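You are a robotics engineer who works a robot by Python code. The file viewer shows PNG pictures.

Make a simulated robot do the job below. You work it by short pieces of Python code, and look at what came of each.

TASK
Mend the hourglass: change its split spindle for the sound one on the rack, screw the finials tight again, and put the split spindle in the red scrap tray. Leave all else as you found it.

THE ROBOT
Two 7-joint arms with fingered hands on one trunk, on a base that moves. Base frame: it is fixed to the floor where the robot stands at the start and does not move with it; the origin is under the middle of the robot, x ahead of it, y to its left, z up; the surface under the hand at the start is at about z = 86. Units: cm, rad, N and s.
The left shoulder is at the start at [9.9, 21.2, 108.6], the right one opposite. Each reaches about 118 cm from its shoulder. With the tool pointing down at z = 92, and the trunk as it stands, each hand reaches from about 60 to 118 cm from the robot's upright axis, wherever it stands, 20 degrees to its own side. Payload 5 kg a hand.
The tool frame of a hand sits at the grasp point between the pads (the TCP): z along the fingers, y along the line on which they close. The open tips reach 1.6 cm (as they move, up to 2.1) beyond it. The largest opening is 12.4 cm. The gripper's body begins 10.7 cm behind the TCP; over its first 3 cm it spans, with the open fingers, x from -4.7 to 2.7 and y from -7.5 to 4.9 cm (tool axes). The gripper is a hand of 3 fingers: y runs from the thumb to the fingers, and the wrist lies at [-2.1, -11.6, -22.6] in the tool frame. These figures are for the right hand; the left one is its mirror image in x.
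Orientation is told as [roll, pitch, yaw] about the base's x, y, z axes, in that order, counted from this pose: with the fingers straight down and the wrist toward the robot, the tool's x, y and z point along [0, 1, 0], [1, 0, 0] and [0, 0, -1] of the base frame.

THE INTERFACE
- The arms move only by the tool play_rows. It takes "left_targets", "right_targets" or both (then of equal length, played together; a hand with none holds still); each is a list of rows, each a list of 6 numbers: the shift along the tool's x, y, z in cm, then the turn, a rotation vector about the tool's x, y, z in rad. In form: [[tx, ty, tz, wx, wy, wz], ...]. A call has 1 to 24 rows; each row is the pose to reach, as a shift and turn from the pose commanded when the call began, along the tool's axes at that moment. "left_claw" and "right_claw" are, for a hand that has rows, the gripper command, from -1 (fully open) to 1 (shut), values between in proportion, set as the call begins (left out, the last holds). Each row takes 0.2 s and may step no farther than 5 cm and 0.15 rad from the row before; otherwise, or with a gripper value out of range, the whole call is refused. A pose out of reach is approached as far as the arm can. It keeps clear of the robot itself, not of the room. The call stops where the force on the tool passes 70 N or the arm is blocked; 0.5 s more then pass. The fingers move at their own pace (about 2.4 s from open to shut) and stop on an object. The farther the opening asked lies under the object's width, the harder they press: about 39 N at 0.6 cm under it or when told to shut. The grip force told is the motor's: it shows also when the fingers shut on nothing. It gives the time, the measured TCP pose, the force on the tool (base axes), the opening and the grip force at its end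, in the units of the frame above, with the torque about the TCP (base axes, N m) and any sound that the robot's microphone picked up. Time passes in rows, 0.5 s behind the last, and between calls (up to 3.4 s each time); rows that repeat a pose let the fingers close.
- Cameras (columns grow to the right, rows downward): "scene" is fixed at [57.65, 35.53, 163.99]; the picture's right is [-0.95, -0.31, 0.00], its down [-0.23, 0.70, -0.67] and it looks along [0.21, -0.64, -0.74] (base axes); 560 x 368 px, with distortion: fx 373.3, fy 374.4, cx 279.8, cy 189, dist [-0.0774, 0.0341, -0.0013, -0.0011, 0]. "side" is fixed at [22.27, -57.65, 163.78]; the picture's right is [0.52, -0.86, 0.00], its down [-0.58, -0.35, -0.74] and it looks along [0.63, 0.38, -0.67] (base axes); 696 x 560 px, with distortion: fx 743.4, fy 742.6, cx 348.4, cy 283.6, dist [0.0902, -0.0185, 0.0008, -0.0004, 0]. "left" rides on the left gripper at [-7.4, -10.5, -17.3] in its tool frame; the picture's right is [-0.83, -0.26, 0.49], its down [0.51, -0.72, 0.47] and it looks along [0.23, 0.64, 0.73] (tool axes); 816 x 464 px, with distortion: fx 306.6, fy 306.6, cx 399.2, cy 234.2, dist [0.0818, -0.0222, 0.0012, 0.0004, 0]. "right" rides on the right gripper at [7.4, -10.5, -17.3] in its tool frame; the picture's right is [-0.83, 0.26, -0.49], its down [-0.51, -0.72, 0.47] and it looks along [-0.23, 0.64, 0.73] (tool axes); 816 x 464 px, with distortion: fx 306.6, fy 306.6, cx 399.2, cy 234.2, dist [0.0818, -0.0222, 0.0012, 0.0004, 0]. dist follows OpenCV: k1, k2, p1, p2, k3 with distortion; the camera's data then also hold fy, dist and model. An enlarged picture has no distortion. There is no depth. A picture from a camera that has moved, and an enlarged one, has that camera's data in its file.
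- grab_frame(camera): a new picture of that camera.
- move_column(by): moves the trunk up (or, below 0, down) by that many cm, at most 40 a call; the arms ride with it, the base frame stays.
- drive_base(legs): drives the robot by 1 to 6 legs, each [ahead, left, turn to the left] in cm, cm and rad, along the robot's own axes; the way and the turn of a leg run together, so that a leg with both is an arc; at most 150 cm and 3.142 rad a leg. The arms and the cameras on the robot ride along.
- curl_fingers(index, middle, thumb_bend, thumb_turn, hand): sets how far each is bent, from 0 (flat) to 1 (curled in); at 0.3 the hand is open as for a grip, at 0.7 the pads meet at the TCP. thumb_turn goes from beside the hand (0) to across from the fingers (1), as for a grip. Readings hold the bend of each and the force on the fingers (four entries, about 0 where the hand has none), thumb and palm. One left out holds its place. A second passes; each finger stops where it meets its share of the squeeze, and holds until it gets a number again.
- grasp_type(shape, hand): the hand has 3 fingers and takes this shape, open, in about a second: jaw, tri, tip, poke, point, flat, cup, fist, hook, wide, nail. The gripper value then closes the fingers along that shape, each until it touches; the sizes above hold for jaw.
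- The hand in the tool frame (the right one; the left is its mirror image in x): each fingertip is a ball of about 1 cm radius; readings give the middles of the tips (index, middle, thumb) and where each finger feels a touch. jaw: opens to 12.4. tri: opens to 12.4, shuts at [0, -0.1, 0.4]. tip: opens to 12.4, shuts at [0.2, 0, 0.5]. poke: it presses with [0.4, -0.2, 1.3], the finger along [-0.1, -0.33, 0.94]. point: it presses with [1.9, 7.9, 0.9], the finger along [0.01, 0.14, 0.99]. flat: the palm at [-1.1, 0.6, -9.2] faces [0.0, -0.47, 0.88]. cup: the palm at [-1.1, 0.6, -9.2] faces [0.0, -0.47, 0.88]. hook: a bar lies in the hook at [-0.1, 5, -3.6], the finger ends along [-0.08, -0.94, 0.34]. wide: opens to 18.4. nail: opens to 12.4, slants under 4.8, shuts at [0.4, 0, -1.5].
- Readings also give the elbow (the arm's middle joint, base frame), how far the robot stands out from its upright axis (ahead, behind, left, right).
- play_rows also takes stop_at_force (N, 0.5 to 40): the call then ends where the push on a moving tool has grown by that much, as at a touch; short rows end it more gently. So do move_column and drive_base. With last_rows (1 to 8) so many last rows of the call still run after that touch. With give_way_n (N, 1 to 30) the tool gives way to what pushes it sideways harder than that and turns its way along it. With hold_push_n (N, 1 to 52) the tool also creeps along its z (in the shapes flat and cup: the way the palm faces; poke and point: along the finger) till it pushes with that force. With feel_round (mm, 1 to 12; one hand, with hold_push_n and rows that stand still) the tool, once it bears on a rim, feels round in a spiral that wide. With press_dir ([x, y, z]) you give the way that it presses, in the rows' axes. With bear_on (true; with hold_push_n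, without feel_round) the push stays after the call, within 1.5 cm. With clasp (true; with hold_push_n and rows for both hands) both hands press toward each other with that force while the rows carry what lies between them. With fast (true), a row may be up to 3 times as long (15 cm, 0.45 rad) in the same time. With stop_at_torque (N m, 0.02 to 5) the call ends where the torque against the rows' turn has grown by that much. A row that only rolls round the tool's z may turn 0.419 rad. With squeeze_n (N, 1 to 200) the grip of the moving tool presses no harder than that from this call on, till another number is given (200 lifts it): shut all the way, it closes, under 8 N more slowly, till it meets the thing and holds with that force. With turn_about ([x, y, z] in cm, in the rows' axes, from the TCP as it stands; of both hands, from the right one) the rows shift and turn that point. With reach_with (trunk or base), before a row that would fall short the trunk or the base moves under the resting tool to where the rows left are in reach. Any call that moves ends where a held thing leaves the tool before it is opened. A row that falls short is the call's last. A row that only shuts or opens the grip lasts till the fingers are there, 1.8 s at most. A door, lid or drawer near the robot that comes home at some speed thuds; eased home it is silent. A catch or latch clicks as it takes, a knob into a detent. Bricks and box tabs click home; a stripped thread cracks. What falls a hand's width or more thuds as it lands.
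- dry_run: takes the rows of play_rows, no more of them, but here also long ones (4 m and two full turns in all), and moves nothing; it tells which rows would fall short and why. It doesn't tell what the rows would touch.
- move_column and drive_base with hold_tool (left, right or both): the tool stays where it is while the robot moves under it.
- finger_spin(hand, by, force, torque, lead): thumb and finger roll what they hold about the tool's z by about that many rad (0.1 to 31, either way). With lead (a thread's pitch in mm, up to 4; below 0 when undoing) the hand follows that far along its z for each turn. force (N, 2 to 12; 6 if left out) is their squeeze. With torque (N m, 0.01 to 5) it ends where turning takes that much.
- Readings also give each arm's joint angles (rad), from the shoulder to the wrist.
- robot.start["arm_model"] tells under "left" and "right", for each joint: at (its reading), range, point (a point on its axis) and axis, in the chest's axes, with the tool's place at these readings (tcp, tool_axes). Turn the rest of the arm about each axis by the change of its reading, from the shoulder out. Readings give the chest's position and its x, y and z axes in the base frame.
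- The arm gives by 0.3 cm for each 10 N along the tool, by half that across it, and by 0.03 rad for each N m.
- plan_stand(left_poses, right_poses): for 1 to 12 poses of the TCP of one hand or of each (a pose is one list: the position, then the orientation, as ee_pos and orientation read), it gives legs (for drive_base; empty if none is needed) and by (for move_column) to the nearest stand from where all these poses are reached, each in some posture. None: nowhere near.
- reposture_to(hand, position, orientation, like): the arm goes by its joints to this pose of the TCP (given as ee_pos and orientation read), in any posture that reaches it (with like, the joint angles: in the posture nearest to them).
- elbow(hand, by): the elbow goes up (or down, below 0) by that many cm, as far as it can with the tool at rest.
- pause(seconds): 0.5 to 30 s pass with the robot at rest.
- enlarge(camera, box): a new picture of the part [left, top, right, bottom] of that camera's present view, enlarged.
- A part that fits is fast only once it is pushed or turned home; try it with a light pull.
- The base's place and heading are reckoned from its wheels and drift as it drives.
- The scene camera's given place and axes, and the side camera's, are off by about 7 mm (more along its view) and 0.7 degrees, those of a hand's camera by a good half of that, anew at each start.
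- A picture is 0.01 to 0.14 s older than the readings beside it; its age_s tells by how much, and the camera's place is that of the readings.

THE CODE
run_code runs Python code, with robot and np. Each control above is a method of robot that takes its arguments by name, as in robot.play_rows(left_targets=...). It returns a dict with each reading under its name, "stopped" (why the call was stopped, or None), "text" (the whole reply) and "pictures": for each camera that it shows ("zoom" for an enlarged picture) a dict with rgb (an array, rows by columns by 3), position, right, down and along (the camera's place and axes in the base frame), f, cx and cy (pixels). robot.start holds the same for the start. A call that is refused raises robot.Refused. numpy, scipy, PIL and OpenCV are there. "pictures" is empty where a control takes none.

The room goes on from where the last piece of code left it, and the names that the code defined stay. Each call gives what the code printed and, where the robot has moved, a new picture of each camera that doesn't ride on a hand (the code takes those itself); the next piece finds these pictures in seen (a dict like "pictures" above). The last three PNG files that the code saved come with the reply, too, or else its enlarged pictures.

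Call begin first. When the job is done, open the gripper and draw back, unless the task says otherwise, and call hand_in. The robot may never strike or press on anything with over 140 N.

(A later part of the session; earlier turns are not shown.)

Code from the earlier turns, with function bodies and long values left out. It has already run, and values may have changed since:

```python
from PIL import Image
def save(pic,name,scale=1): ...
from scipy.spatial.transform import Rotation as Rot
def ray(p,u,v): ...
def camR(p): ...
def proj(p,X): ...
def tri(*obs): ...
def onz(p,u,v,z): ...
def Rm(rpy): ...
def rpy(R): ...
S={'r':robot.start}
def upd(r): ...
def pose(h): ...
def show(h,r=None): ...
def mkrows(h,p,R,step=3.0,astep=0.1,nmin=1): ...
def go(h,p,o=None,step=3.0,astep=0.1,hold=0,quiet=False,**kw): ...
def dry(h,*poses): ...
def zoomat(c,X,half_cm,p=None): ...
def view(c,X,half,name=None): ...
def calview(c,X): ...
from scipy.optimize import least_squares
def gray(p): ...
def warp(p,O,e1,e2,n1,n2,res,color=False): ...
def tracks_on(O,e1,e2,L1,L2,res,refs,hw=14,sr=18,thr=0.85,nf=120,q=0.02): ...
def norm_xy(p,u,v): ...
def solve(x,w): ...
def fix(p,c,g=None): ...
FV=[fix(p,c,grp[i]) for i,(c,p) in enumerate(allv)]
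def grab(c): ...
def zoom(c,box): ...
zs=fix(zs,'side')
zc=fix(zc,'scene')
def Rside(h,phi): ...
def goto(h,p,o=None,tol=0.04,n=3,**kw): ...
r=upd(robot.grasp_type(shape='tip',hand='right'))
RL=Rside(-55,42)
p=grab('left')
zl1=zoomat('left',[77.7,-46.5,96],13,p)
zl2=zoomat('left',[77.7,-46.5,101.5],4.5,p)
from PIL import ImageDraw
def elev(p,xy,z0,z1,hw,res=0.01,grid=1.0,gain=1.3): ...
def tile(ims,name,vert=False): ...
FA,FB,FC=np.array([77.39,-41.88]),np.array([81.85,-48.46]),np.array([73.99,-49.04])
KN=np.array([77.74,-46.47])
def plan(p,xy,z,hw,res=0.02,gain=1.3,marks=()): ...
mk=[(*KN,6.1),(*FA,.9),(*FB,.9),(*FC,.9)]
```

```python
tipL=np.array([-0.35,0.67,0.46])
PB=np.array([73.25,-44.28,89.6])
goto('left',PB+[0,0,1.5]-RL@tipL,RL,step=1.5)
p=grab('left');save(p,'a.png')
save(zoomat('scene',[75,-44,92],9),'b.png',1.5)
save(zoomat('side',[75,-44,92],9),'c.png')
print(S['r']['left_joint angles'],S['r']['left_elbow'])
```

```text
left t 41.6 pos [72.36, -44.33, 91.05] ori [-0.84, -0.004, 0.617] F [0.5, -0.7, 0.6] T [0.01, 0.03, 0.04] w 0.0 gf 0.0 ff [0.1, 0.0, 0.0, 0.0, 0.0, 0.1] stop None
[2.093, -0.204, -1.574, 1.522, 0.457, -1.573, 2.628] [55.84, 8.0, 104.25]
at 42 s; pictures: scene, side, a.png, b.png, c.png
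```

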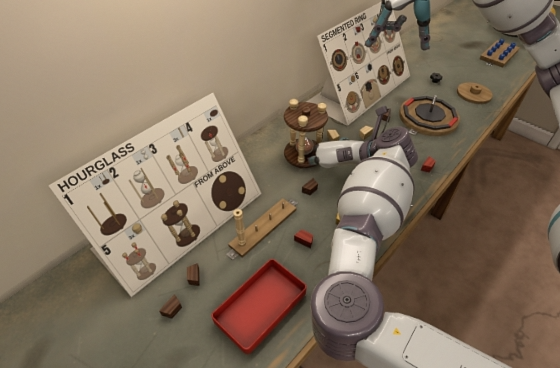

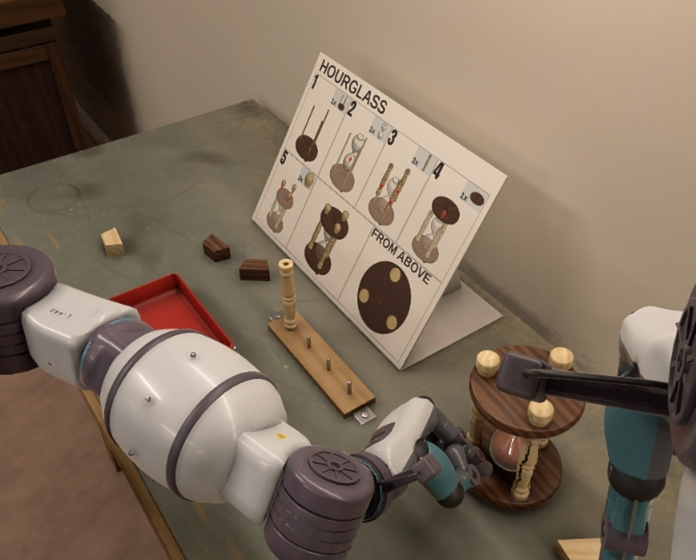

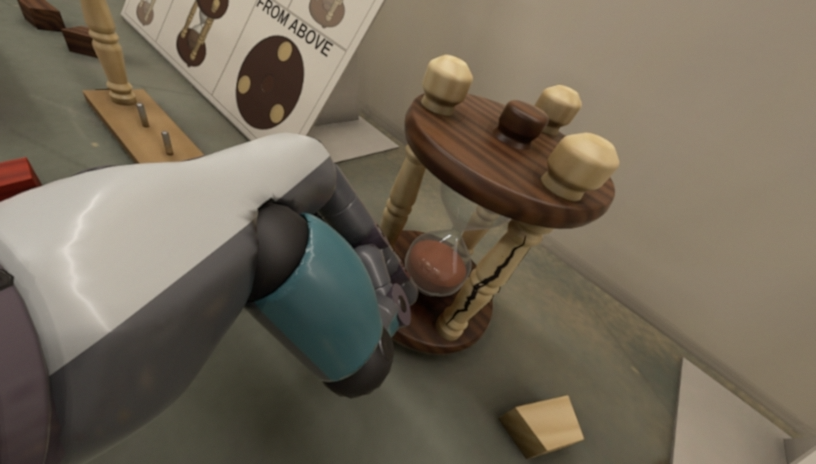

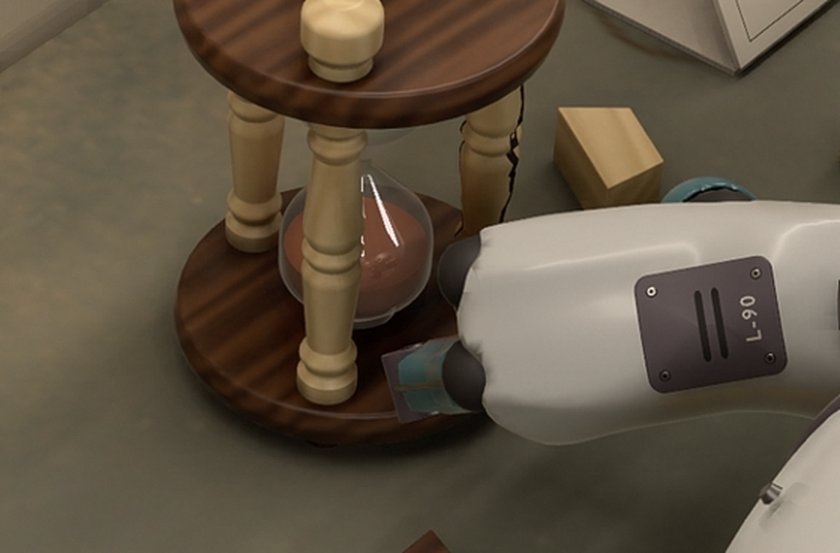

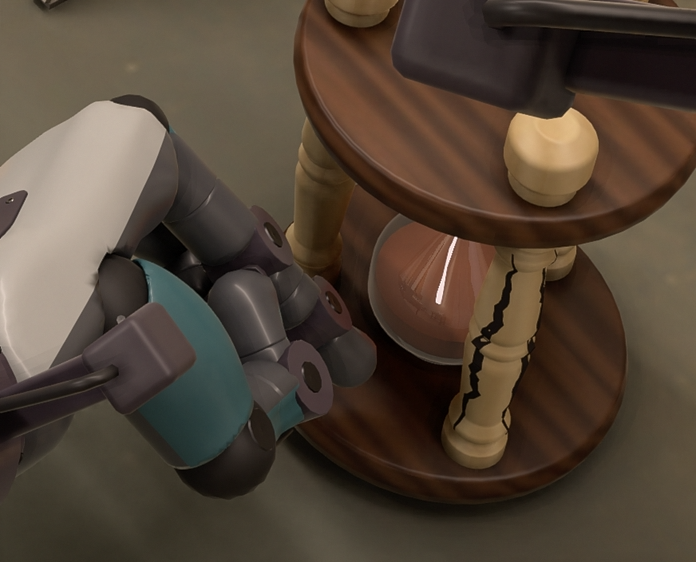

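```python
go('left',[66,-38,97],RL)
M=np.r_[(FA+FC)/2,93.5]
hd=np.degrees(np.arctan2(*(FA-FC)[::-1]))-90;print(hd)
for phi in (20,30,40):
    R=Rside(hd,phi);print(phi)
    dry('left',(M-R[:,2]*9,R),(M-R[:,2]*4,R),(M-R[:,2]*0.5,R))
dry('left',([64,-34,94],Rside(-55,20)))
```

```text
left t 42.9 pos [65.92, -37.98, 97.03] ori [-0.845, 0.0, 0.607] F [0.3, -1.1, 0.3] T [-0.01, 0.01, 0.02] w 0.0 gf 0.1 ff [0.0, 0.0, 0.0, 0.0, 0.0, 0.0] stop None
-25.401188675414048
20
left hand would fall short: row 3 (row 3: joint 2, 7 at its end (1 is at the shoulder); short by 1.3 cm and 0.0 rad; no clear posture reaches the last pose from here; it does with the base -7.1 cm ahead and -7.1 to the left; it does with the tool turned by [-0.087, 0.035, -0.244] rad about the base axes; with reach_with the robot looks for a place from which the rows are in reach)
left fingertips at the last pose, as now bent (base frame): [[75.9, -45.3, 93.9], [70.0, -43.0, 94.3], [71.2, -43.7, 96.1]]
30
left hand would fall short: row 1, 3 (row 1: joint 6, 7 at its end (1 is at the shoulder); short by 0.6 cm and 0.07 rad; no clear posture reaches the last pose from here; it does with the base -7.1 cm ahead and -7.1 to the left; it does with the tool turned by [-0.122, 0.052, -0.227] rad about the base axes; with reach_with the robot looks for a place from which the rows are in reach)
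left fingertips at the last pose, as now bent (base frame): [[76.0, -45.3, 93.9], [70.2, -43.2, 95.4], [71.7, -43.9, 96.9]]
40
left hand would fall short: row 2, 3 (row 2: joint 2, 6 at its end (1 is at the shoulder); short by 3.7 cm and 0.0 rad; no clear posture reaches the last pose from here; it does with the base -7.1 cm ahead and -7.1 to the left; it does with the tool turned by [-0.157, 0.07, -0.192] rad about the base axes; with reach_with the robot looks for a place from which the rows are in reach)
left fingertips at the last pose, as now bent (base frame): [[76.1, -45.4, 93.8], [70.6, -43.3, 96.4], [72.4, -44.2, 97.6]]
every row is in reach
left fingertips at the last pose, as now bent (base frame): [[64.5, -34.3, 94.3], [60.4, -29.4, 94.7], [61.2, -30.6, 96.6]]
at 43 s; pictures: scene, side
```

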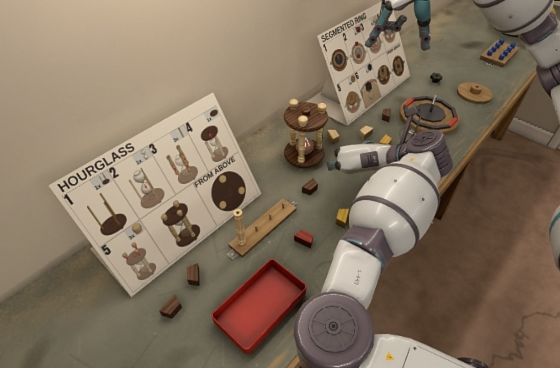

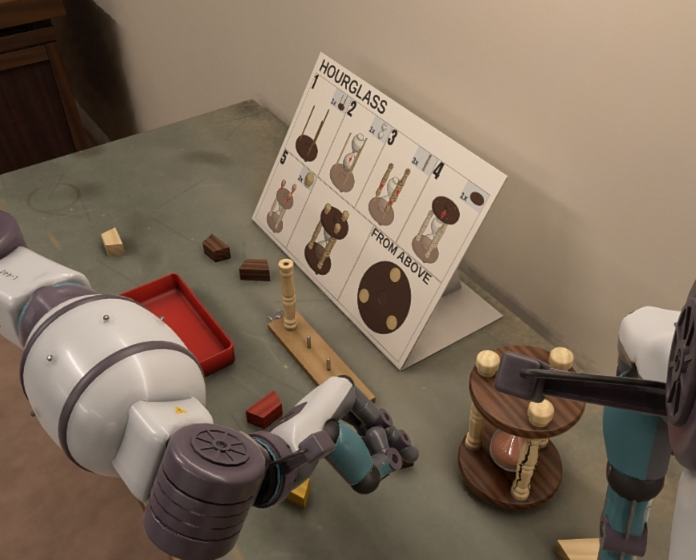

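```python
def Rz(a): return Rot.from_euler('z',a).as_matrix()
def virt(p,R,turn,shift=(0,0)):
    Q=Rz(-turn);return Q@(np.array(p,float)-np.r_[shift,0]),Q@R
R=Rside(hd,28)
LP=[(M-R[:,2]*9,R),(M,R)]
RP=[(np.r_[FA,104],Rm([0,0,0])),(np.r_[FB,104],Rm([0,0,0.6])),(np.r_[FC,104],Rm([0,0,-0.6])),(np.r_[FC,117],Rm([0,0,-0.6])),([83.6,-11,98],Rm([0,0,0])),([73.5,2.5,94],Rm([0,0,0]))]
print(robot.plan_stand(left_poses=[list(map(float,np.r_[p,rpy(R)])) for p,R in LP],right_poses=[list(map(float,np.r_[p,rpy(R)])) for p,R in RP])['text'])
for turn,sh in [(-0.2,(0,0)),(-0.3,(0,0)),(-0.42,(0,0))]:
    print(turn,sh);dry('left',*[virt(p,R,turn,sh) for p,R in LP])
save(zoomat('left',[77.7,-46.5,87.5],6),'a.png',1.5)
save(zoomat('scene',[77.7,-46.5,87.5],6),'b.png',1.5)
```

```text
legs: [[0.0, -7.5, 0.0]]
by: -20.0
-0.2 (0, 0)
every row is in reach
left fingertips at the last pose, as now bent (base frame): [[83.9, -29.4, 93.7], [77.7, -28.4, 95.0], [79.3, -28.8, 96.6]]
-0.3 (0, 0)
every row is in reach
left fingertips at the last pose, as now bent (base frame): [[86.4, -20.9, 93.7], [80.2, -20.5, 95.0], [81.8, -20.8, 96.6]]
-0.42 (0, 0)
every row is in reach
left fingertips at the last pose, as now bent (base frame): [[88.3, -10.4, 93.7], [82.0, -10.8, 95.0], [83.7, -10.8, 96.6]]
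at 43 s; pictures: scene, side, a.png, b.png
```

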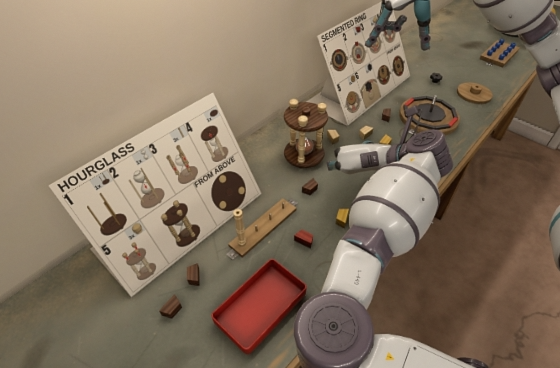

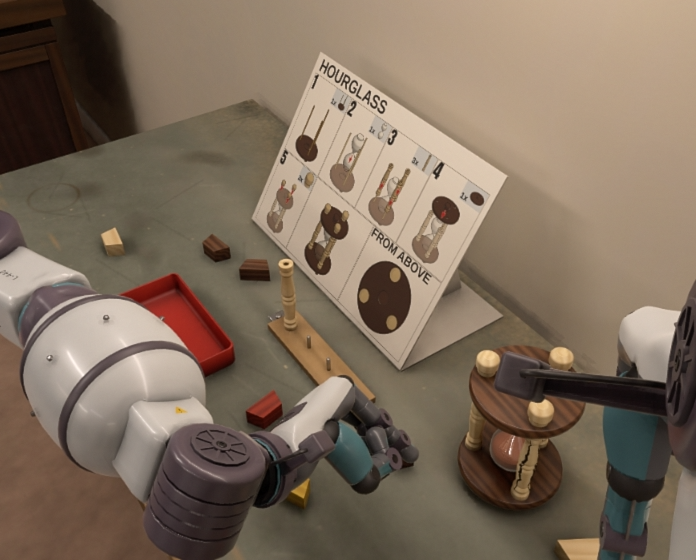

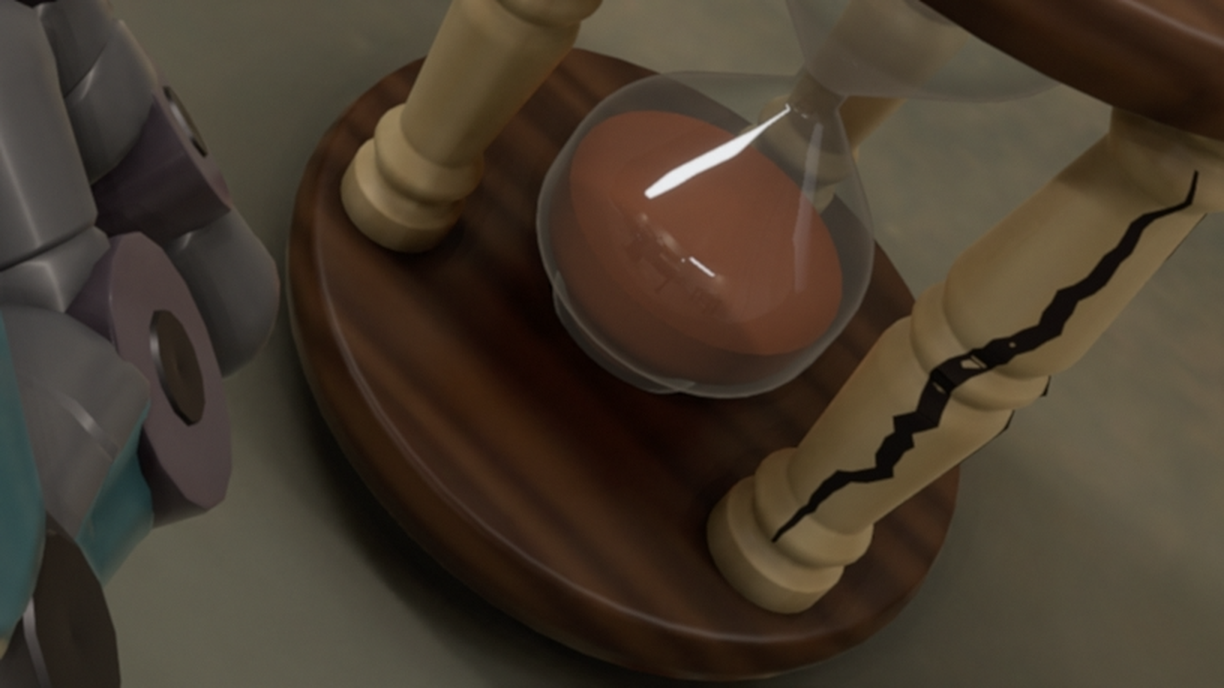

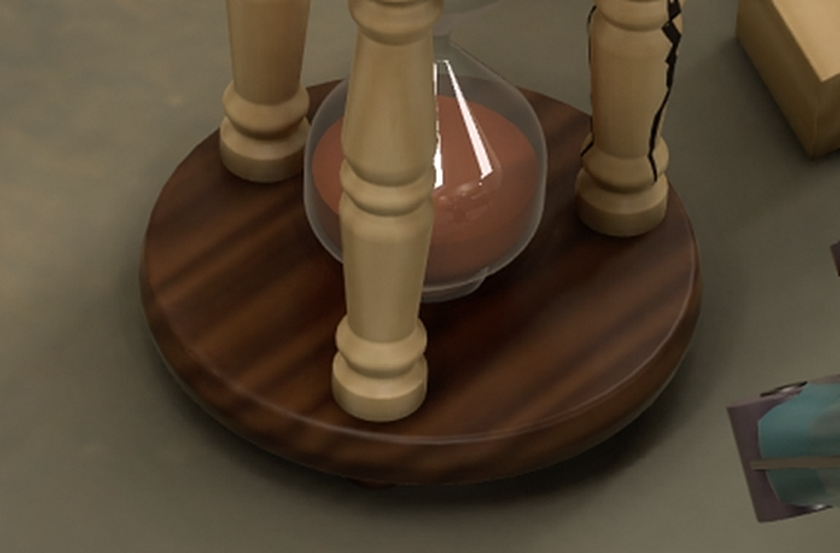

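```python
go('left',[64,-28,106],Rside(-50,35))
r=upd(robot.drive_base(legs=[[0,0,-0.3]],hold_tool='both'));print(r['text'])
```

```text
left t 44.5 pos [64.12, -28.02, 105.79] ori [-0.948, 0.003, 0.699] F [-0.5, -1.6, 0.3] T [0.06, -0.03, -0.01] w 0.0 gf 0.0 ff [0.1, 0.0, 0.1, 0.0, 0.0, 0.0] stop None
clock: 47.6
left_ee_pos: [64.13, -28.02, 105.81]
left_orientation: [-0.958, 0.005, 0.7]
left_wrist_force: [0.5, 0.7, -1.0]
left_ft_torque: [-0.02, 0.0, 0.02]
left_gripper_width: 0.0
left_finger_force: 0.0
left_shape: poke
left_bend: [0.71, 0.93, 1.0, 1.0]
left_finger forces: [0.0, 0.1, 0.0, 0.1, 0.0, 0.0]
left_fingertips: [[-0.52, 0.09, 0.4], [1.28, -0.4, -5.7], [-0.87, -0.43, -5.02]]
left_joint angles: [2.255, 0.393, -1.426, 2.225, 0.632, -2.011, 2.868]
left_elbow: [63.38, 18.14, 112.49]
right_ee_pos: [58.17, -58.08, 119.96]
right_orientation: [0.003, 0.004, 0.2]
right_wrist_force: [0.2, 0.6, -0.1]
right_ft_torque: [-0.02, 0.02, -0.02]
right_gripper_width: 11.89
right_finger_force: 0.1
right_shape: tip
right_bend: [0.32, 0.93, 0.3, 0.97]
right_finger forces: [0.0, 0.0, 0.0, 0.0, 0.0, 0.0]
right_fingertips: [[0.04, 6.7, 0.37], [-1.27, -0.44, -5.71], [-0.01, -7.15, 0.18]]
right_joint angles: [0.014, 2.04, 1.026, 1.648, 1.998, -1.23, -0.003]
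right_elbow: [5.77, -67.27, 127.75]
trunk travel left (down, up): [-28.0, 28.3]
robot x, y, heading: [0.03, -0.04, -0.304]
stands out: [80.1, 29.6, 43.9, 71.3]
chest position: [7.83, -2.37, 110.31]
chest axes: [[0.7739, -0.2389, -0.5865], [0.2951, 0.9555, 0.0002], [0.5604, -0.1732, 0.8099]]
at 48 s; pictures: scene, side
```

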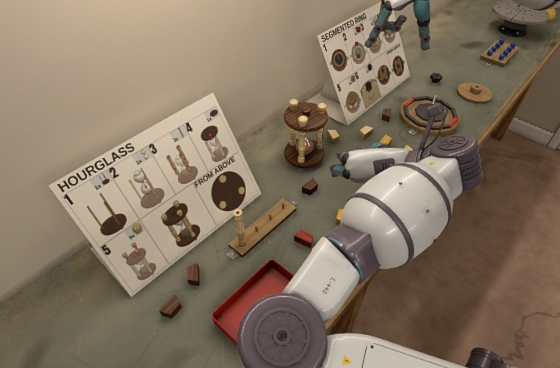

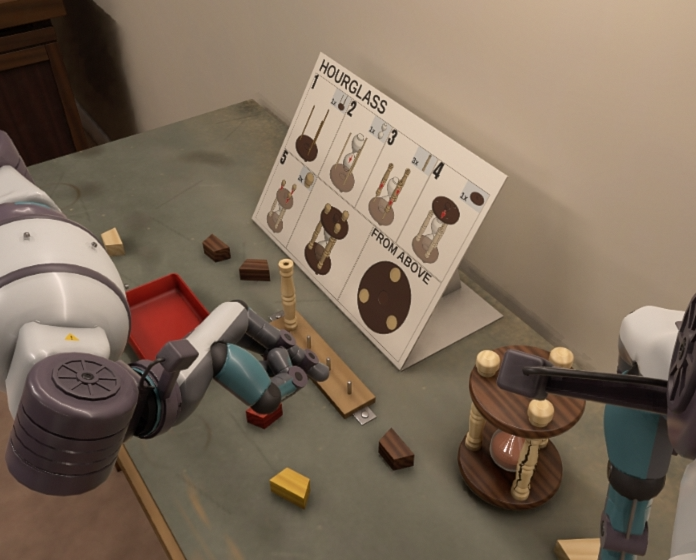

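```python
def prof(p,xy,z0,z1,hw=2.2,res=0.005):
    xy=np.array(xy[:2],float);d=xy-np.array(p['position'][:2]);d/=np.linalg.norm(d)
    e1=np.array([d[1],-d[0],0]);O=np.r_[xy,z1]-hw*e1
    im=warp(p,O,e1,np.array([0,0,-1.]),int(2*hw/res),max(2,int((z1-z0)/res)),res,True).astype(float)
    return im.mean(0),np.arange(im.shape[1])*res-hw,e1[:2]
from scipy.ndimage import gaussian_filter1d
def cyl(p,xy,z0,z1,r,sr=0.6,tolr=0.08):
    c,a,e=prof(p,xy,z0,z1,r+sr+0.3)
    g=np.linalg.norm(gaussian_filter1d(c,4,axis=0,order=1),axis=1)
    g=np.sqrt(g)
    best=(-1,)
    for rr in np.arange(r-tolr,r+tolr,0.005):
        cs=np.arange(-sr,sr,0.005);s=np.interp(cs-rr,a,g)*np.interp(cs+rr,a,g);i=s.argmax()
        if s[i]>best[0]:best=(s[i],cs[i],rr)
    return e,e@np.array(xy[:2])+best[1],best[1],best[2],best[0]
def locate(ps_,xy,z0,z1,r,sr=0.6,verbose=True):
    o=[cyl(p,xy,z0,z1,r,sr) for p in ps_]
    A=np.array([q[0] for q in o]);b=np.array([q[1] for q in o]);X=np.linalg.lstsq(np.r_[A,0.02*np.eye(2)],np.r_[b,0.02*np.array(xy[:2])],rcond=None)[0]
    if verbose:print(X,'off',np.array([q[2] for q in o]),'r',np.array([q[3] for q in o]),'q',np.array([q[4] for q in o]),'res',A@X-b)
    return X
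print('old')
old=[locate([zl2,zs,zc,FV[1]],q,103.2,103.8,1.235) for q in (FA,FB,FC)]
n1=zoomat('left',np.r_[KN,102],7);n2=zoomat('right',np.r_[KN,102],7)
go('left',[62,-30,108],Rside(-45,35))
goto('right',[64,-62,116],[0,0,0.75]);n3=zoomat('right',np.r_[KN,102],8)
print('new')
new=[locate([n1,n2,n3],q,103.2,103.8,1.235,0.9) for q in (FA,FB,FC)]
tile([tile([elev(p,q,101,105,2,0.015) for q in new],None) for p in (n1,n2,n3)],'a.png',True)
save(n1,'b.png');save(n3,'c.png')
```

```text
old
[ 77.39 -41.92] off [-0.08  0.09  0.06  0.12] r [1.19 1.24 1.24 1.24] q [1.17 6.51 6.99 5.97] res [ 0.13 -0.04 -0.05 -0.07]
[ 81.89 -48.5 ] off [-0.1   0.09  0.02  0.11] r [1.23 1.24 1.23 1.25] q [3.22 6.36 3.06 5.07] res [ 0.13 -0.04 -0.04 -0.07]
[ 74.   -49.14] off [-0.02  0.11  0.05  0.17] r [1.25 1.24 1.19 1.25] q [3.16 7.03 3.29 6.6 ] res [ 0.11 -0.01 -0.04 -0.07]
left t 48.6 pos [62.85, -29.35, 107.47] ori [-0.958, 0.001, 0.746] F [-0.6, 0.2, 0.5] T [-0.02, 0.0, 0.01] w 0.0 gf 0.1 ff [0.1, 0.0, 0.0, 0.0, 0.0, 0.0] stop None
right t 53.9 pos [64.1, -61.93, 116.04] ori [0.0, 0.0, 0.746] F [0.8, 0.4, -0.2] T [0.01, -0.01, -0.01] w 11.89 gf 0.0 ff [0.1, 0.0, 0.1, 0.0, 0.0, 0.0] stop None
new
[ 77.71 -41.84] off [-0.21  0.17  0.11] r [1.25 1.24 1.16] q [5.18 7.59 2.88] res [ 0.03 -0.09  0.07]
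[ 82.2  -48.41] off [-0.28  0.13  0.03] r [1.23 1.2  1.25] q [1.38 4.19 3.86] res [ 0.05 -0.12  0.09]
[ 74.2  -49.04] off [-0.2   0.19 -0.  ] r [1.24 1.24 1.25] q [2.24 7.56 5.09] res [ 0.07 -0.15  0.12]
at 54 s; pictures: scene, side, a.png, b.png, c.png
```

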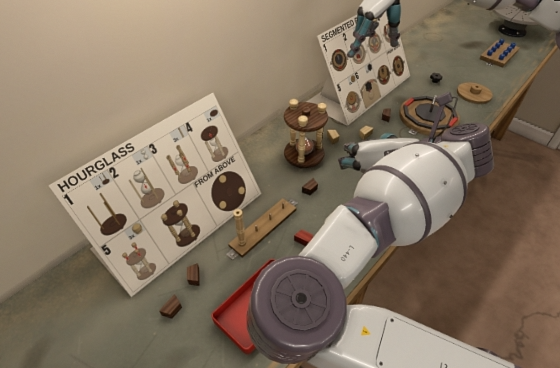

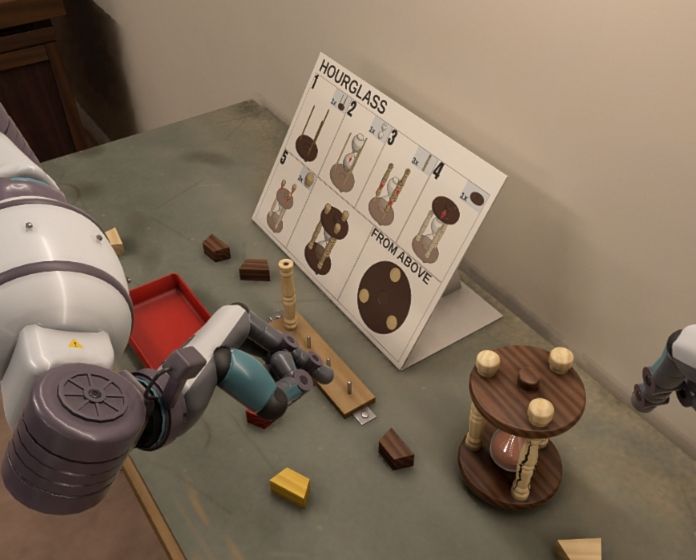

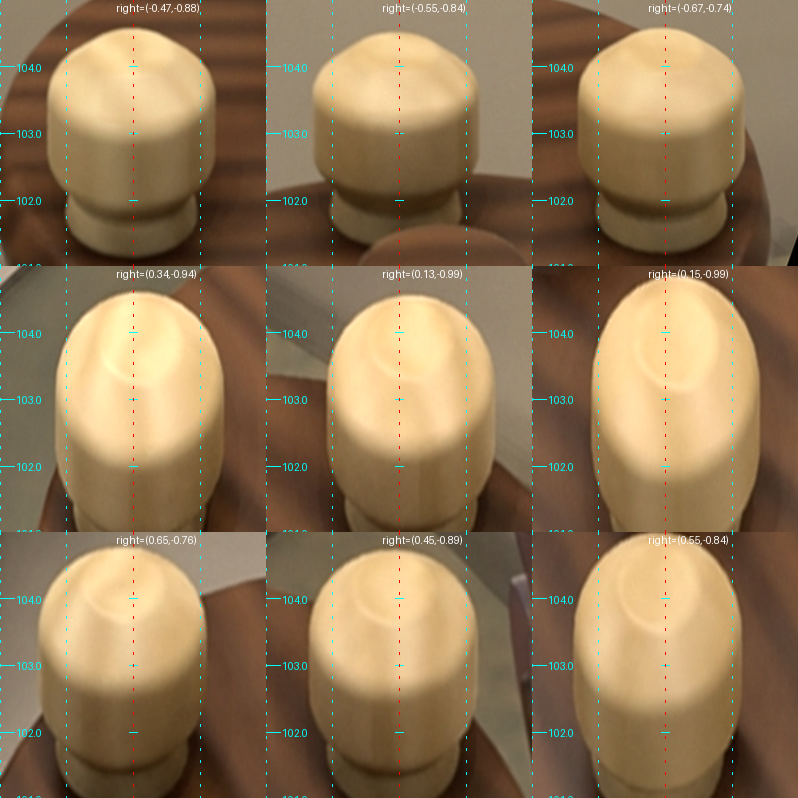

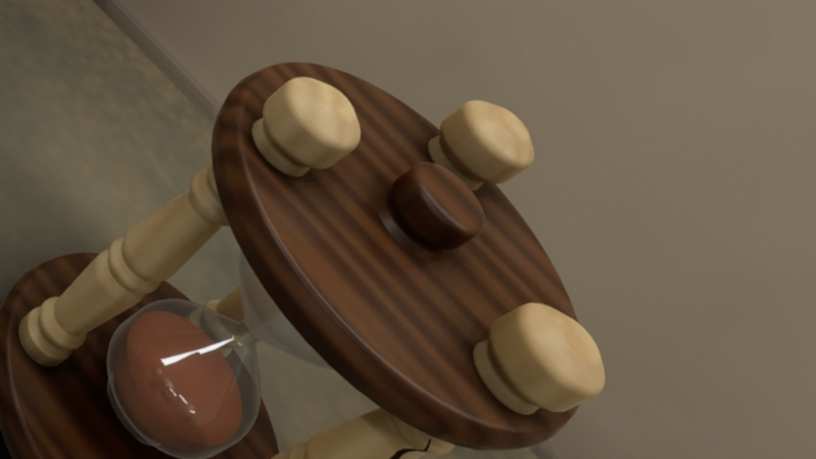

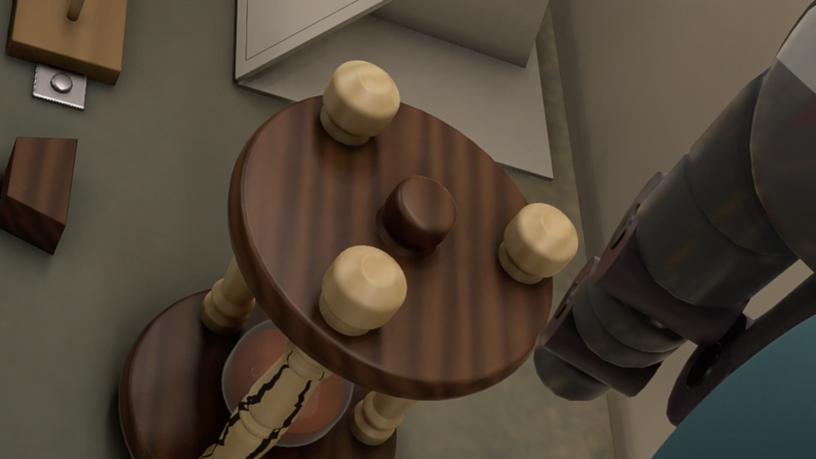

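```python
FA,FB,FC=np.array([77.6,-41.87]),np.array([82.08,-48.45]),np.array([74.15,-49.07]);KN=(FA+FB+FC)/3
upd(robot.grasp_type(shape='jaw',hand='left'))
hd=np.degrees(np.arctan2(*(FA-FC)[::-1]))-90
RH=Rside(hd,25);fw=np.array([np.cos(np.radians(hd)),np.sin(np.radians(hd)),0])
PH=np.r_[(FA+FC)/2,94.0]-0.57*fw
dry('left',(PH-10*RH[:,2],RH),(PH-5*RH[:,2],RH),(PH,RH))
go('left',PH-10*RH[:,2],RH)
print(S['r']['left_joint angles'],S['r']['left_elbow'])
save(grab('left'),'a.png')
```

```text
left hand would fall short: row 1, 2, 3 (row 1: joint 6, 7 at its end (1 is at the shoulder); short by 15.2 cm and 0.419 rad; another posture of the arm reaches the last pose; with reach_with the robot looks for a place from which the rows are in reach)
left fingertips at the last pose, as now bent (base frame): [[79.1, -39.5, 94.2], [78.2, -38.7, 92.1], [72.7, -51.5, 93.6]]
left t 55.5 pos [63.39, -30.09, 106.92] ori [-0.959, 0.0, 0.757] F [-0.3, -0.7, 0.0] T [0.02, -0.01, -0.01] w 11.76 gf 0.2 ff [0.0, 0.1, 0.0, 0.1, 0.0, 0.0] stop None
[2.382, 0.325, -1.524, 2.171, 0.745, -2.012, 3.005] [62.72, 15.16, 118.01]
at 56 s; pictures: scene, side, a.png
```

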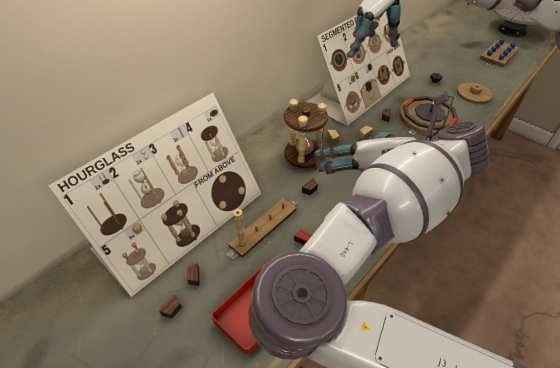

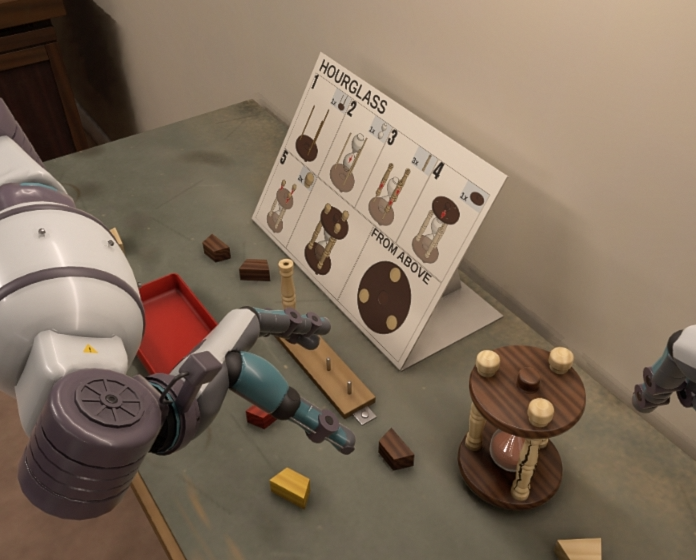

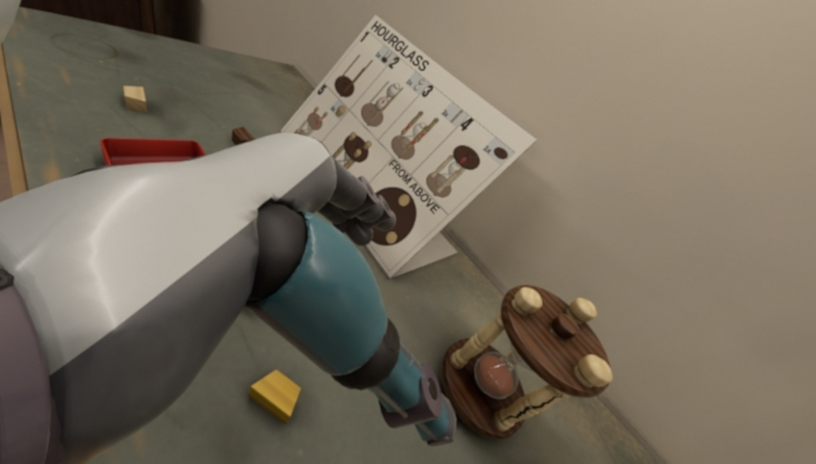

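```python
AM=robot.start['arm_model']
def fk(h,q,r=None):
    m=AM[h];r=r or S['r'];R=np.eye(3);t=np.zeros(3);pts=[]
    for i in range(7):
        a=np.array(m['axis'][i]);a=a/np.linalg.norm(a);pt=np.array(m['point'][i])
        pts.append(R@pt+t)
        Q=Rot.from_rotvec(a*(q[i]-m['at'][i])).as_matrix()
        t=R@(pt-Q@pt)+t;R=R@Q
    C=np.array(r['chest axes']).T;c=np.array(r['chest position'])
    return C@(R@np.array(m['tcp'])+t)+c, C@R@np.array(m['tool_axes']).T, np.array(pts)@C.T+c
for h in('left','right'):
    p_,R_,pts=fk(h,S['r'][h+'_joint angles']);print(p_,pose(h)[0],rpy(R_),S['r'][h+'_orientation'],pts[3])
def ik(h,p,R,q0,wq=0.02):
    lo,hi=np.array(AM[h]['range']).T
    def f(q):
        a,B,_=fk(h,q);return np.r_[(a-p),30*Rot.from_matrix(B.T@R).as_rotvec(),wq*(q-q0)]
    s=least_squares(f,np.clip(q0,lo+1e-3,hi-1e-3),bounds=(lo,hi));return s.x,np.linalg.norm(s.fun[:6]),np.minimum(s.x-lo,hi-s.x).min()
rng=np.random.default_rng(0)
def sols(h,p,R,n=25):
    lo,hi=np.array(AM[h]['range']).T;out=[]
    for i in range(n):
        q,e,m=ik(h,p,R,rng.uniform(lo,hi))
        if e<0.1: out.append((m,q,fk(h,q)[2][3]))
    out.sort(key=lambda a:-a[0]);return out
for tgt in (PH,PH-10*RH[:,2]):
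    for m,q,el in sols('left',tgt,RH,40)[:12]: print(round(m,2),q,el)
    print()
```

```text
[ 63.39 -29.92 106.96] [ 63.39 -30.09 106.92] [-0.96  0.    0.76] [-0.959, 0.0, 0.757] [ 62.63  15.33 118.  ]
[ 63.91 -61.88 116.  ] [ 64.11 -61.94 116.04] [-0.    0.    0.75] [0.0, 0.0, 0.746] [ 14.49 -66.23 126.64]
0.17 [ 2.41 -0.14 -1.98  1.45 -2.35  1.83  0.28] [ 56.73  -5.57 117.75]
0.09 [ 1.42 -0.31 -0.83  1.45 -0.84 -1.81  2.32] [42.44 -8.96 79.63]
0.07 [ 1.57 -0.2  -1.01  1.45 -0.59 -1.94  2.47] [48.52 -6.05 83.59]
0.01 [ 1.68 -0.15 -1.14  1.45 -0.4  -2.    2.6 ] [52.03 -4.53 87.27]
0.0 [ 1.33 -0.4  -0.72  1.45  2.15  1.7  -0.91] [ 37.9  -11.3   78.07]
0.0 [ 1.33 -0.4  -0.72  1.45 -0.99 -1.71  2.24] [ 37.9  -11.3   78.08]
0.0 [ 2.26 -0.09 -1.81  1.45  0.58 -1.94 -3.  ] [ 58.42  -3.87 111.46]
0.0 [ 2.26 -0.09 -1.81  1.45  0.58 -1.94 -3.  ] [ 58.42  -3.87 111.46]
0.0 [ 1.33 -0.4  -0.72  1.45 -0.99 -1.71  2.24] [ 37.9  -11.3   78.08]
0.0 [ 2.26 -0.09 -1.81  1.45  0.58 -1.94 -3.  ] [ 58.42  -3.87 111.46]
0.0 [ 2.26 -0.09 -1.81  1.45  0.58 -1.94 -3.  ] [ 58.42  -3.87 111.46]
0.0 [ 1.33 -0.4  -0.72  1.45  2.15  1.7  -0.91] [ 37.9  -11.3   78.07]

0.19 [ 2.67 -0.18 -2.08  1.7  -2.04  1.82  0.5 ] [ 52.38  -6.   129.05]
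0.15 [ 2.8  -0.25 -2.19  1.7   1.24 -1.68 -2.58] [ 48.22  -8.15 133.27]
0.15 [ 2.63 -0.16 -2.04  1.7   1.06 -1.86 -2.66] [ 53.57  -5.37 127.48]
0.08 [ 2.89 -0.32 -2.26  1.7  -1.81  1.56  0.6 ] [ 44.55  -9.97 135.84]
0.07 [ 2.55 -0.12 -1.97  1.7  -2.18  1.94  0.42] [ 55.54  -4.28 124.31]
0.04 [ 2.93 -0.35 -2.3   1.7  -1.76  1.51  0.61] [ 42.61 -10.92 136.87]
0.0 [ 1.25 -0.4  -0.79  1.7  -1.07 -1.85  2.09] [ 35.39 -10.72  75.92]
0.0 [ 1.25 -0.4  -0.79  1.7  -1.07 -1.85  2.09] [ 35.39 -10.72  75.92]
0.0 [ 1.39 -0.29 -0.92  1.7   2.27  2.01 -0.94] [42.2  -7.75 78.39]
0.0 [ 1.39 -0.29 -0.92  1.7  -0.88 -2.01  2.2 ] [42.2  -7.75 78.38]
0.0 [ 1.25 -0.4  -0.79  1.7   2.07  1.85 -1.06] [ 35.39 -10.72  75.92]
0.0 [ 1.25 -0.4  -0.79  1.7   2.07  1.85 -1.06] [ 35.39 -10.72  75.92]
at 56 s; pictures: none, as the robot has not moved
```

```python
go('left',[64,-26,124],Rside(-60,45))
q0=np.array(S['r']['left_joint angles']);print(q0)
PT=np.array([64,-32,122.])
for seed in ([2.67,-0.18,-2.08,1.7,-2.04,1.82,0.5],[2.63,-0.16,-2.04,1.7,1.06,-1.86,-2.66]):
  for RT in (RH,Rside(-45,35)):
    q1,e,m=ik('left',PT,RT,np.array(seed));print(q1,e,m)
    for s in np.linspace(0,1,7):
        a,B,pts=fk('left',q0+(q1-q0)*s);print('   ',a,pts[3],pts[5],B[:,2])
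```

```text
left t 59.3 pos [64.1, -26.33, 123.44] ori [-0.79, 0.003, 0.52] F [0.0, 0.0, 0.1] T [0.05, 0.04, 0.0] w 11.76 gf 0.1 ff [0.0, 0.1, 0.0, 0.0, 0.1, 0.0] stop None
[ 2.57  0.47 -1.28  2.05  1.09 -1.85  2.52]
[ 2.97  0.1  -1.82  1.89 -1.89  1.93  0.25] 8.1234236261376e-06 4.440892098500626e-16
    [ 64.26 -26.38 123.49] [ 60.17  23.18 126.11] [ 45.56 -16.95 137.92] [ 0.35 -0.62 -0.7 ]
    [ 58.72 -41.1  134.93] [ 59.26  20.48 128.93] [ 44.11 -20.37 136.95] [ 0.29 -0.84 -0.46]
    [ 44.59 -48.77 138.43] [ 57.99  17.86 131.71] [ 42.75 -23.54 135.75] [ 0.22 -0.91 -0.34]
    [ 34.12 -50.1  128.7 ] [ 56.38  15.32 134.41] [ 41.56 -26.44 134.34] [ 0.18 -0.94 -0.3 ]
    [ 37.61 -46.69 114.75] [ 54.44  12.86 136.99] [ 40.63 -29.02 132.79] [ 0.16 -0.91 -0.39]
    [ 52.34 -40.18 110.78] [ 52.2   10.5  139.41] [ 40.01 -31.29 131.18] [ 0.38 -0.74 -0.55]
    [ 64. -32. 122.] [ 49.69   8.24 141.65] [ 39.75 -33.22 129.59] [ 0.82 -0.39 -0.42]
[ 2.97  0.27 -1.77  1.99 -1.92  1.67 -0.08] 1.5376325341086797e-05 7.666101823122773e-06
    [ 64.26 -26.38 123.49] [ 60.17  23.18 126.11] [ 45.56 -16.95 137.92] [ 0.35 -0.62 -0.7 ]
    [ 60.2  -38.89 135.25] [ 59.22  21.86 128.75] [ 44.43 -19.03 137.27] [ 0.35 -0.81 -0.47]
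    [ 48.23 -45.56 140.67] [ 58.05  20.6  131.36] [ 43.48 -20.91 136.52] [ 0.36 -0.89 -0.27]
    [ 37.91 -47.54 134.46] [ 56.67  19.42 133.92] [ 42.72 -22.59 135.69] [ 0.29 -0.96 -0.07]
    [ 38.44 -45.86 122.29] [ 55.09  18.31 136.41] [ 42.19 -24.05 134.82] [ 0.08 -0.99 -0.1 ]
    [ 50.4  -40.67 115.59] [ 53.31  17.26 138.82] [ 41.9  -25.27 133.97] [ 0.11 -0.9  -0.42]
    [ 64. -32. 122.] [ 51.34  16.29 141.13] [ 41.88 -26.26 133.18] [ 0.58 -0.58 -0.57]
[ 2.95  0.11 -1.8   1.89  1.23 -1.95 -2.9 ] 7.70470363726006e-06 0.018510860520311034
    [ 64.26 -26.38 123.49] [ 60.17  23.18 126.11] [ 45.56 -16.95 137.92] [ 0.35 -0.62 -0.7 ]
    [ 61.82 -25.47 119.36] [ 59.31  20.5  128.8 ] [ 44.17 -20.33 136.95] [ 0.32 -0.06 -0.95]
    [ 61.67 -22.54 118.66] [ 58.12  17.89 131.47] [ 42.86 -23.48 135.75] [ 0.53  0.46 -0.71]
    [ 63.04 -21.5  121.42] [ 56.6   15.36 134.06] [ 41.69 -26.36 134.36] [ 0.82  0.54 -0.19]
    [ 64.36 -24.26 124.62] [ 54.77  12.91 136.54] [ 40.75 -28.96 132.82] [0.98 0.16 0.15]
    [ 64.64 -29.02 124.96] [ 52.65  10.54 138.87] [ 40.09 -31.25 131.21] [ 0.95 -0.3   0.03]
    [ 64. -32. 122.] [ 50.28   8.27 141.03] [ 39.76 -33.22 129.6 ] [ 0.82 -0.39 -0.42]
[ 2.97  0.24 -1.81  2.05  1.18 -1.69 -3.  ] 4.676281499087551 4.440892098500626e-16
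    [ 64.26 -26.38 123.49] [ 60.17  23.18 126.11] [ 45.56 -16.95 137.92] [ 0.35 -0.62 -0.7 ]
    [ 61.61 -25.39 119.48] [ 59.23  21.57 128.77] [ 43.96 -19.24 136.74] [ 0.33 -0.09 -0.94]
    [ 61.69 -22.45 118.65] [ 58.06  20.04 131.41] [ 42.57 -21.27 135.4 ] [ 0.59  0.4  -0.71]
    [ 63.38 -21.58 121.15] [ 56.66  18.58 133.99] [ 41.44 -23.02 133.93] [ 0.89  0.42 -0.19]
    [ 64.58 -24.58 123.94] [ 55.04  17.2  136.51] [ 40.59 -24.48 132.4 ] [ 0.99 -0.03  0.14]
    [ 64.19 -29.4  123.69] [ 53.2   15.89 138.93] [ 40.07 -25.65 130.85] [ 0.85 -0.52 -0.  ]
    [ 62.85 -32.06 119.91] [ 51.16  14.66 141.24] [ 39.89 -26.51 129.36] [ 0.64 -0.6  -0.48]
at 59 s; pictures: scene, side
```

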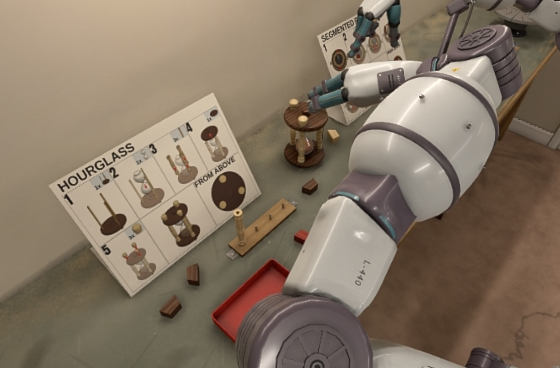

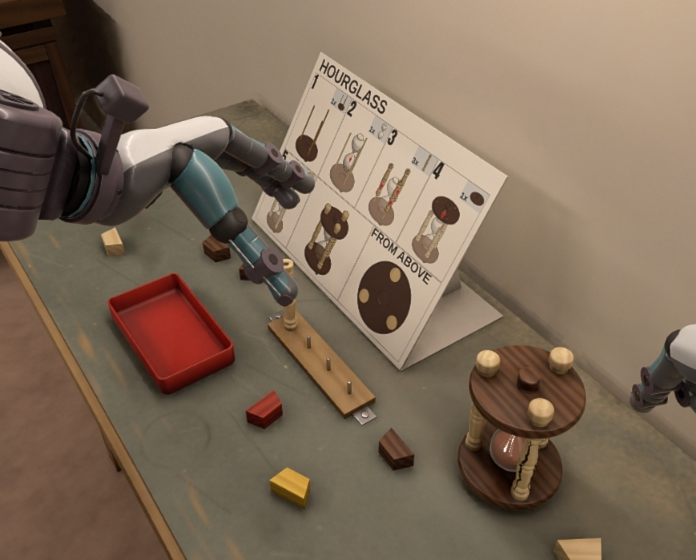

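```python
go('right',[56,-70,122],[0,0,0.3])
try:
    r=upd(robot.reposture_to(hand='left',position=[64,-32,120.],orientation=list(map(float,rpy(Rside(-40,32)))),like=[2.9,0.2,-1.8,1.95,-1.92,1.75,0.0]))
    show('left');print(r['left_joint angles'],r['left_elbow'],r['chest position'])
    d=dry('left',(PH-12*RH[:,2]+[0,0,8],RH),(PH-10*RH[:,2],RH),(PH-5*RH[:,2],RH),(PH,RH))
except robot.Refused as e: print(e)
```

```text
right t 62.8 pos [56.04, -70.18, 121.84] ori [0.001, 0.002, 0.309] F [0.4, -0.3, -0.2] T [0.04, 0.0, 0.0] w 11.89 gf 0.1 ff [0.0, 0.0, 0.1, 0.0, 0.1, 0.0] stop None
left t 69.3 pos [63.9, -31.98, 119.96] ori [-1.01, 0.003, 0.871] F [-0.2, 0.2, -0.5] T [-0.01, -0.01, 0.04] w 11.76 gf 0.1 ff [0.0, 0.0, 0.1, 0.0, 0.0, 0.1] stop None
[2.911, 0.234, -1.763, 1.997, -1.967, 1.772, 0.042] [52.52, 14.14, 139.82] [7.86, -2.43, 110.29]
every row is in reach
left fingertips at the last pose, as now bent (base frame): [[79.3, -39.1, 94.6], [78.5, -38.6, 92.4], [72.6, -51.9, 94.0]]
at 69 s; pictures: scene, side
```

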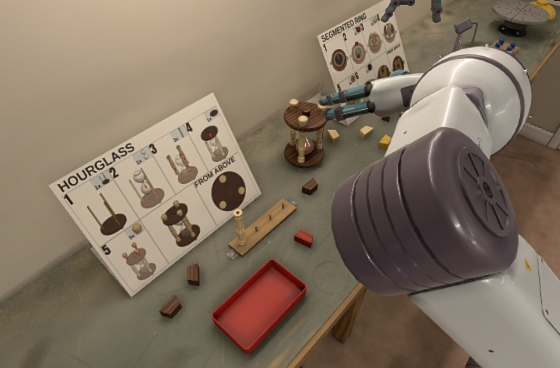

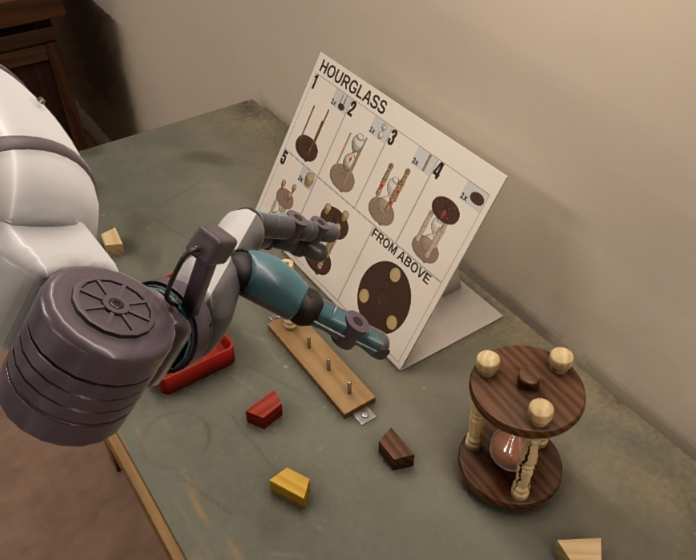

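```python
go('left',PH-12*RH[:,2]+[0,0,8],RH)
go('left',PH-10*RH[:,2],RH)
goto('left',PH-4*RH[:,2],RH,step=1.5,n=1)
print(S['r']['left_joint angles'],S['r']['left_elbow'],S['r']['left_fingertips'])
p=grab('left');save(p,'a.png')
n4=zoomat('left',np.r_[KN,102],6,p)
print([cyl(n4,q,103.1,103.6,1.235)[2:] for q in (FA,FB,FC)])
save(zoomat('side',[74,-45,95],11),'b.png')
tile([elev(n4,q,100,105,2) for q in (FA,KN,FB,FC)],'c.png')
```

```text
left t 73.5 pos [65.74, -40.48, 106.93] ori [-1.134, -0.004, 1.125] F [0.2, 0.2, 0.0] T [-0.01, 0.0, 0.02] w 11.76 gf 0.1 ff [0.0, 0.1, 0.1, 0.0, 0.1, 0.0] stop None
left t 75.3 pos [67.06, -41.26, 98.35] ori [-1.134, -0.004, 1.126] F [0.1, 0.4, -0.3] T [0.0, 0.01, 0.01] w 11.76 gf 0.1 ff [0.1, 0.0, 0.0, 0.0, 0.0, 0.0] stop None
left t 77.9 pos [72.06, -43.72, 95.5] ori [-1.136, 0.004, 1.12] F [-0.1, 0.3, -0.1] T [0.02, 0.01, 0.0] w 11.76 gf 0.1 ff [0.0, 0.0, 0.1, 0.1, 0.1, 0.0] stop None
[2.327, -0.077, -1.831, 1.566, -2.477, 1.99, 0.215] [59.0, -3.27, 114.68] [[-0.78, 7.06, 0.38], [1.58, 7.25, 0.47], [0.02, -7.31, 0.22]]
[(np.float64(-0.11499999999999955), np.float64(1.254999999999998), np.float64(2.019118650023766)), (np.float64(-0.09999999999999953), np.float64(1.2299999999999984), np.float64(2.735707084164441)), (np.float64(-0.04999999999999949), np.float64(1.2649999999999977), np.float64(5.031127911214182))]
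at 78 s; pictures: scene, side, a.png, b.png, c.png
```

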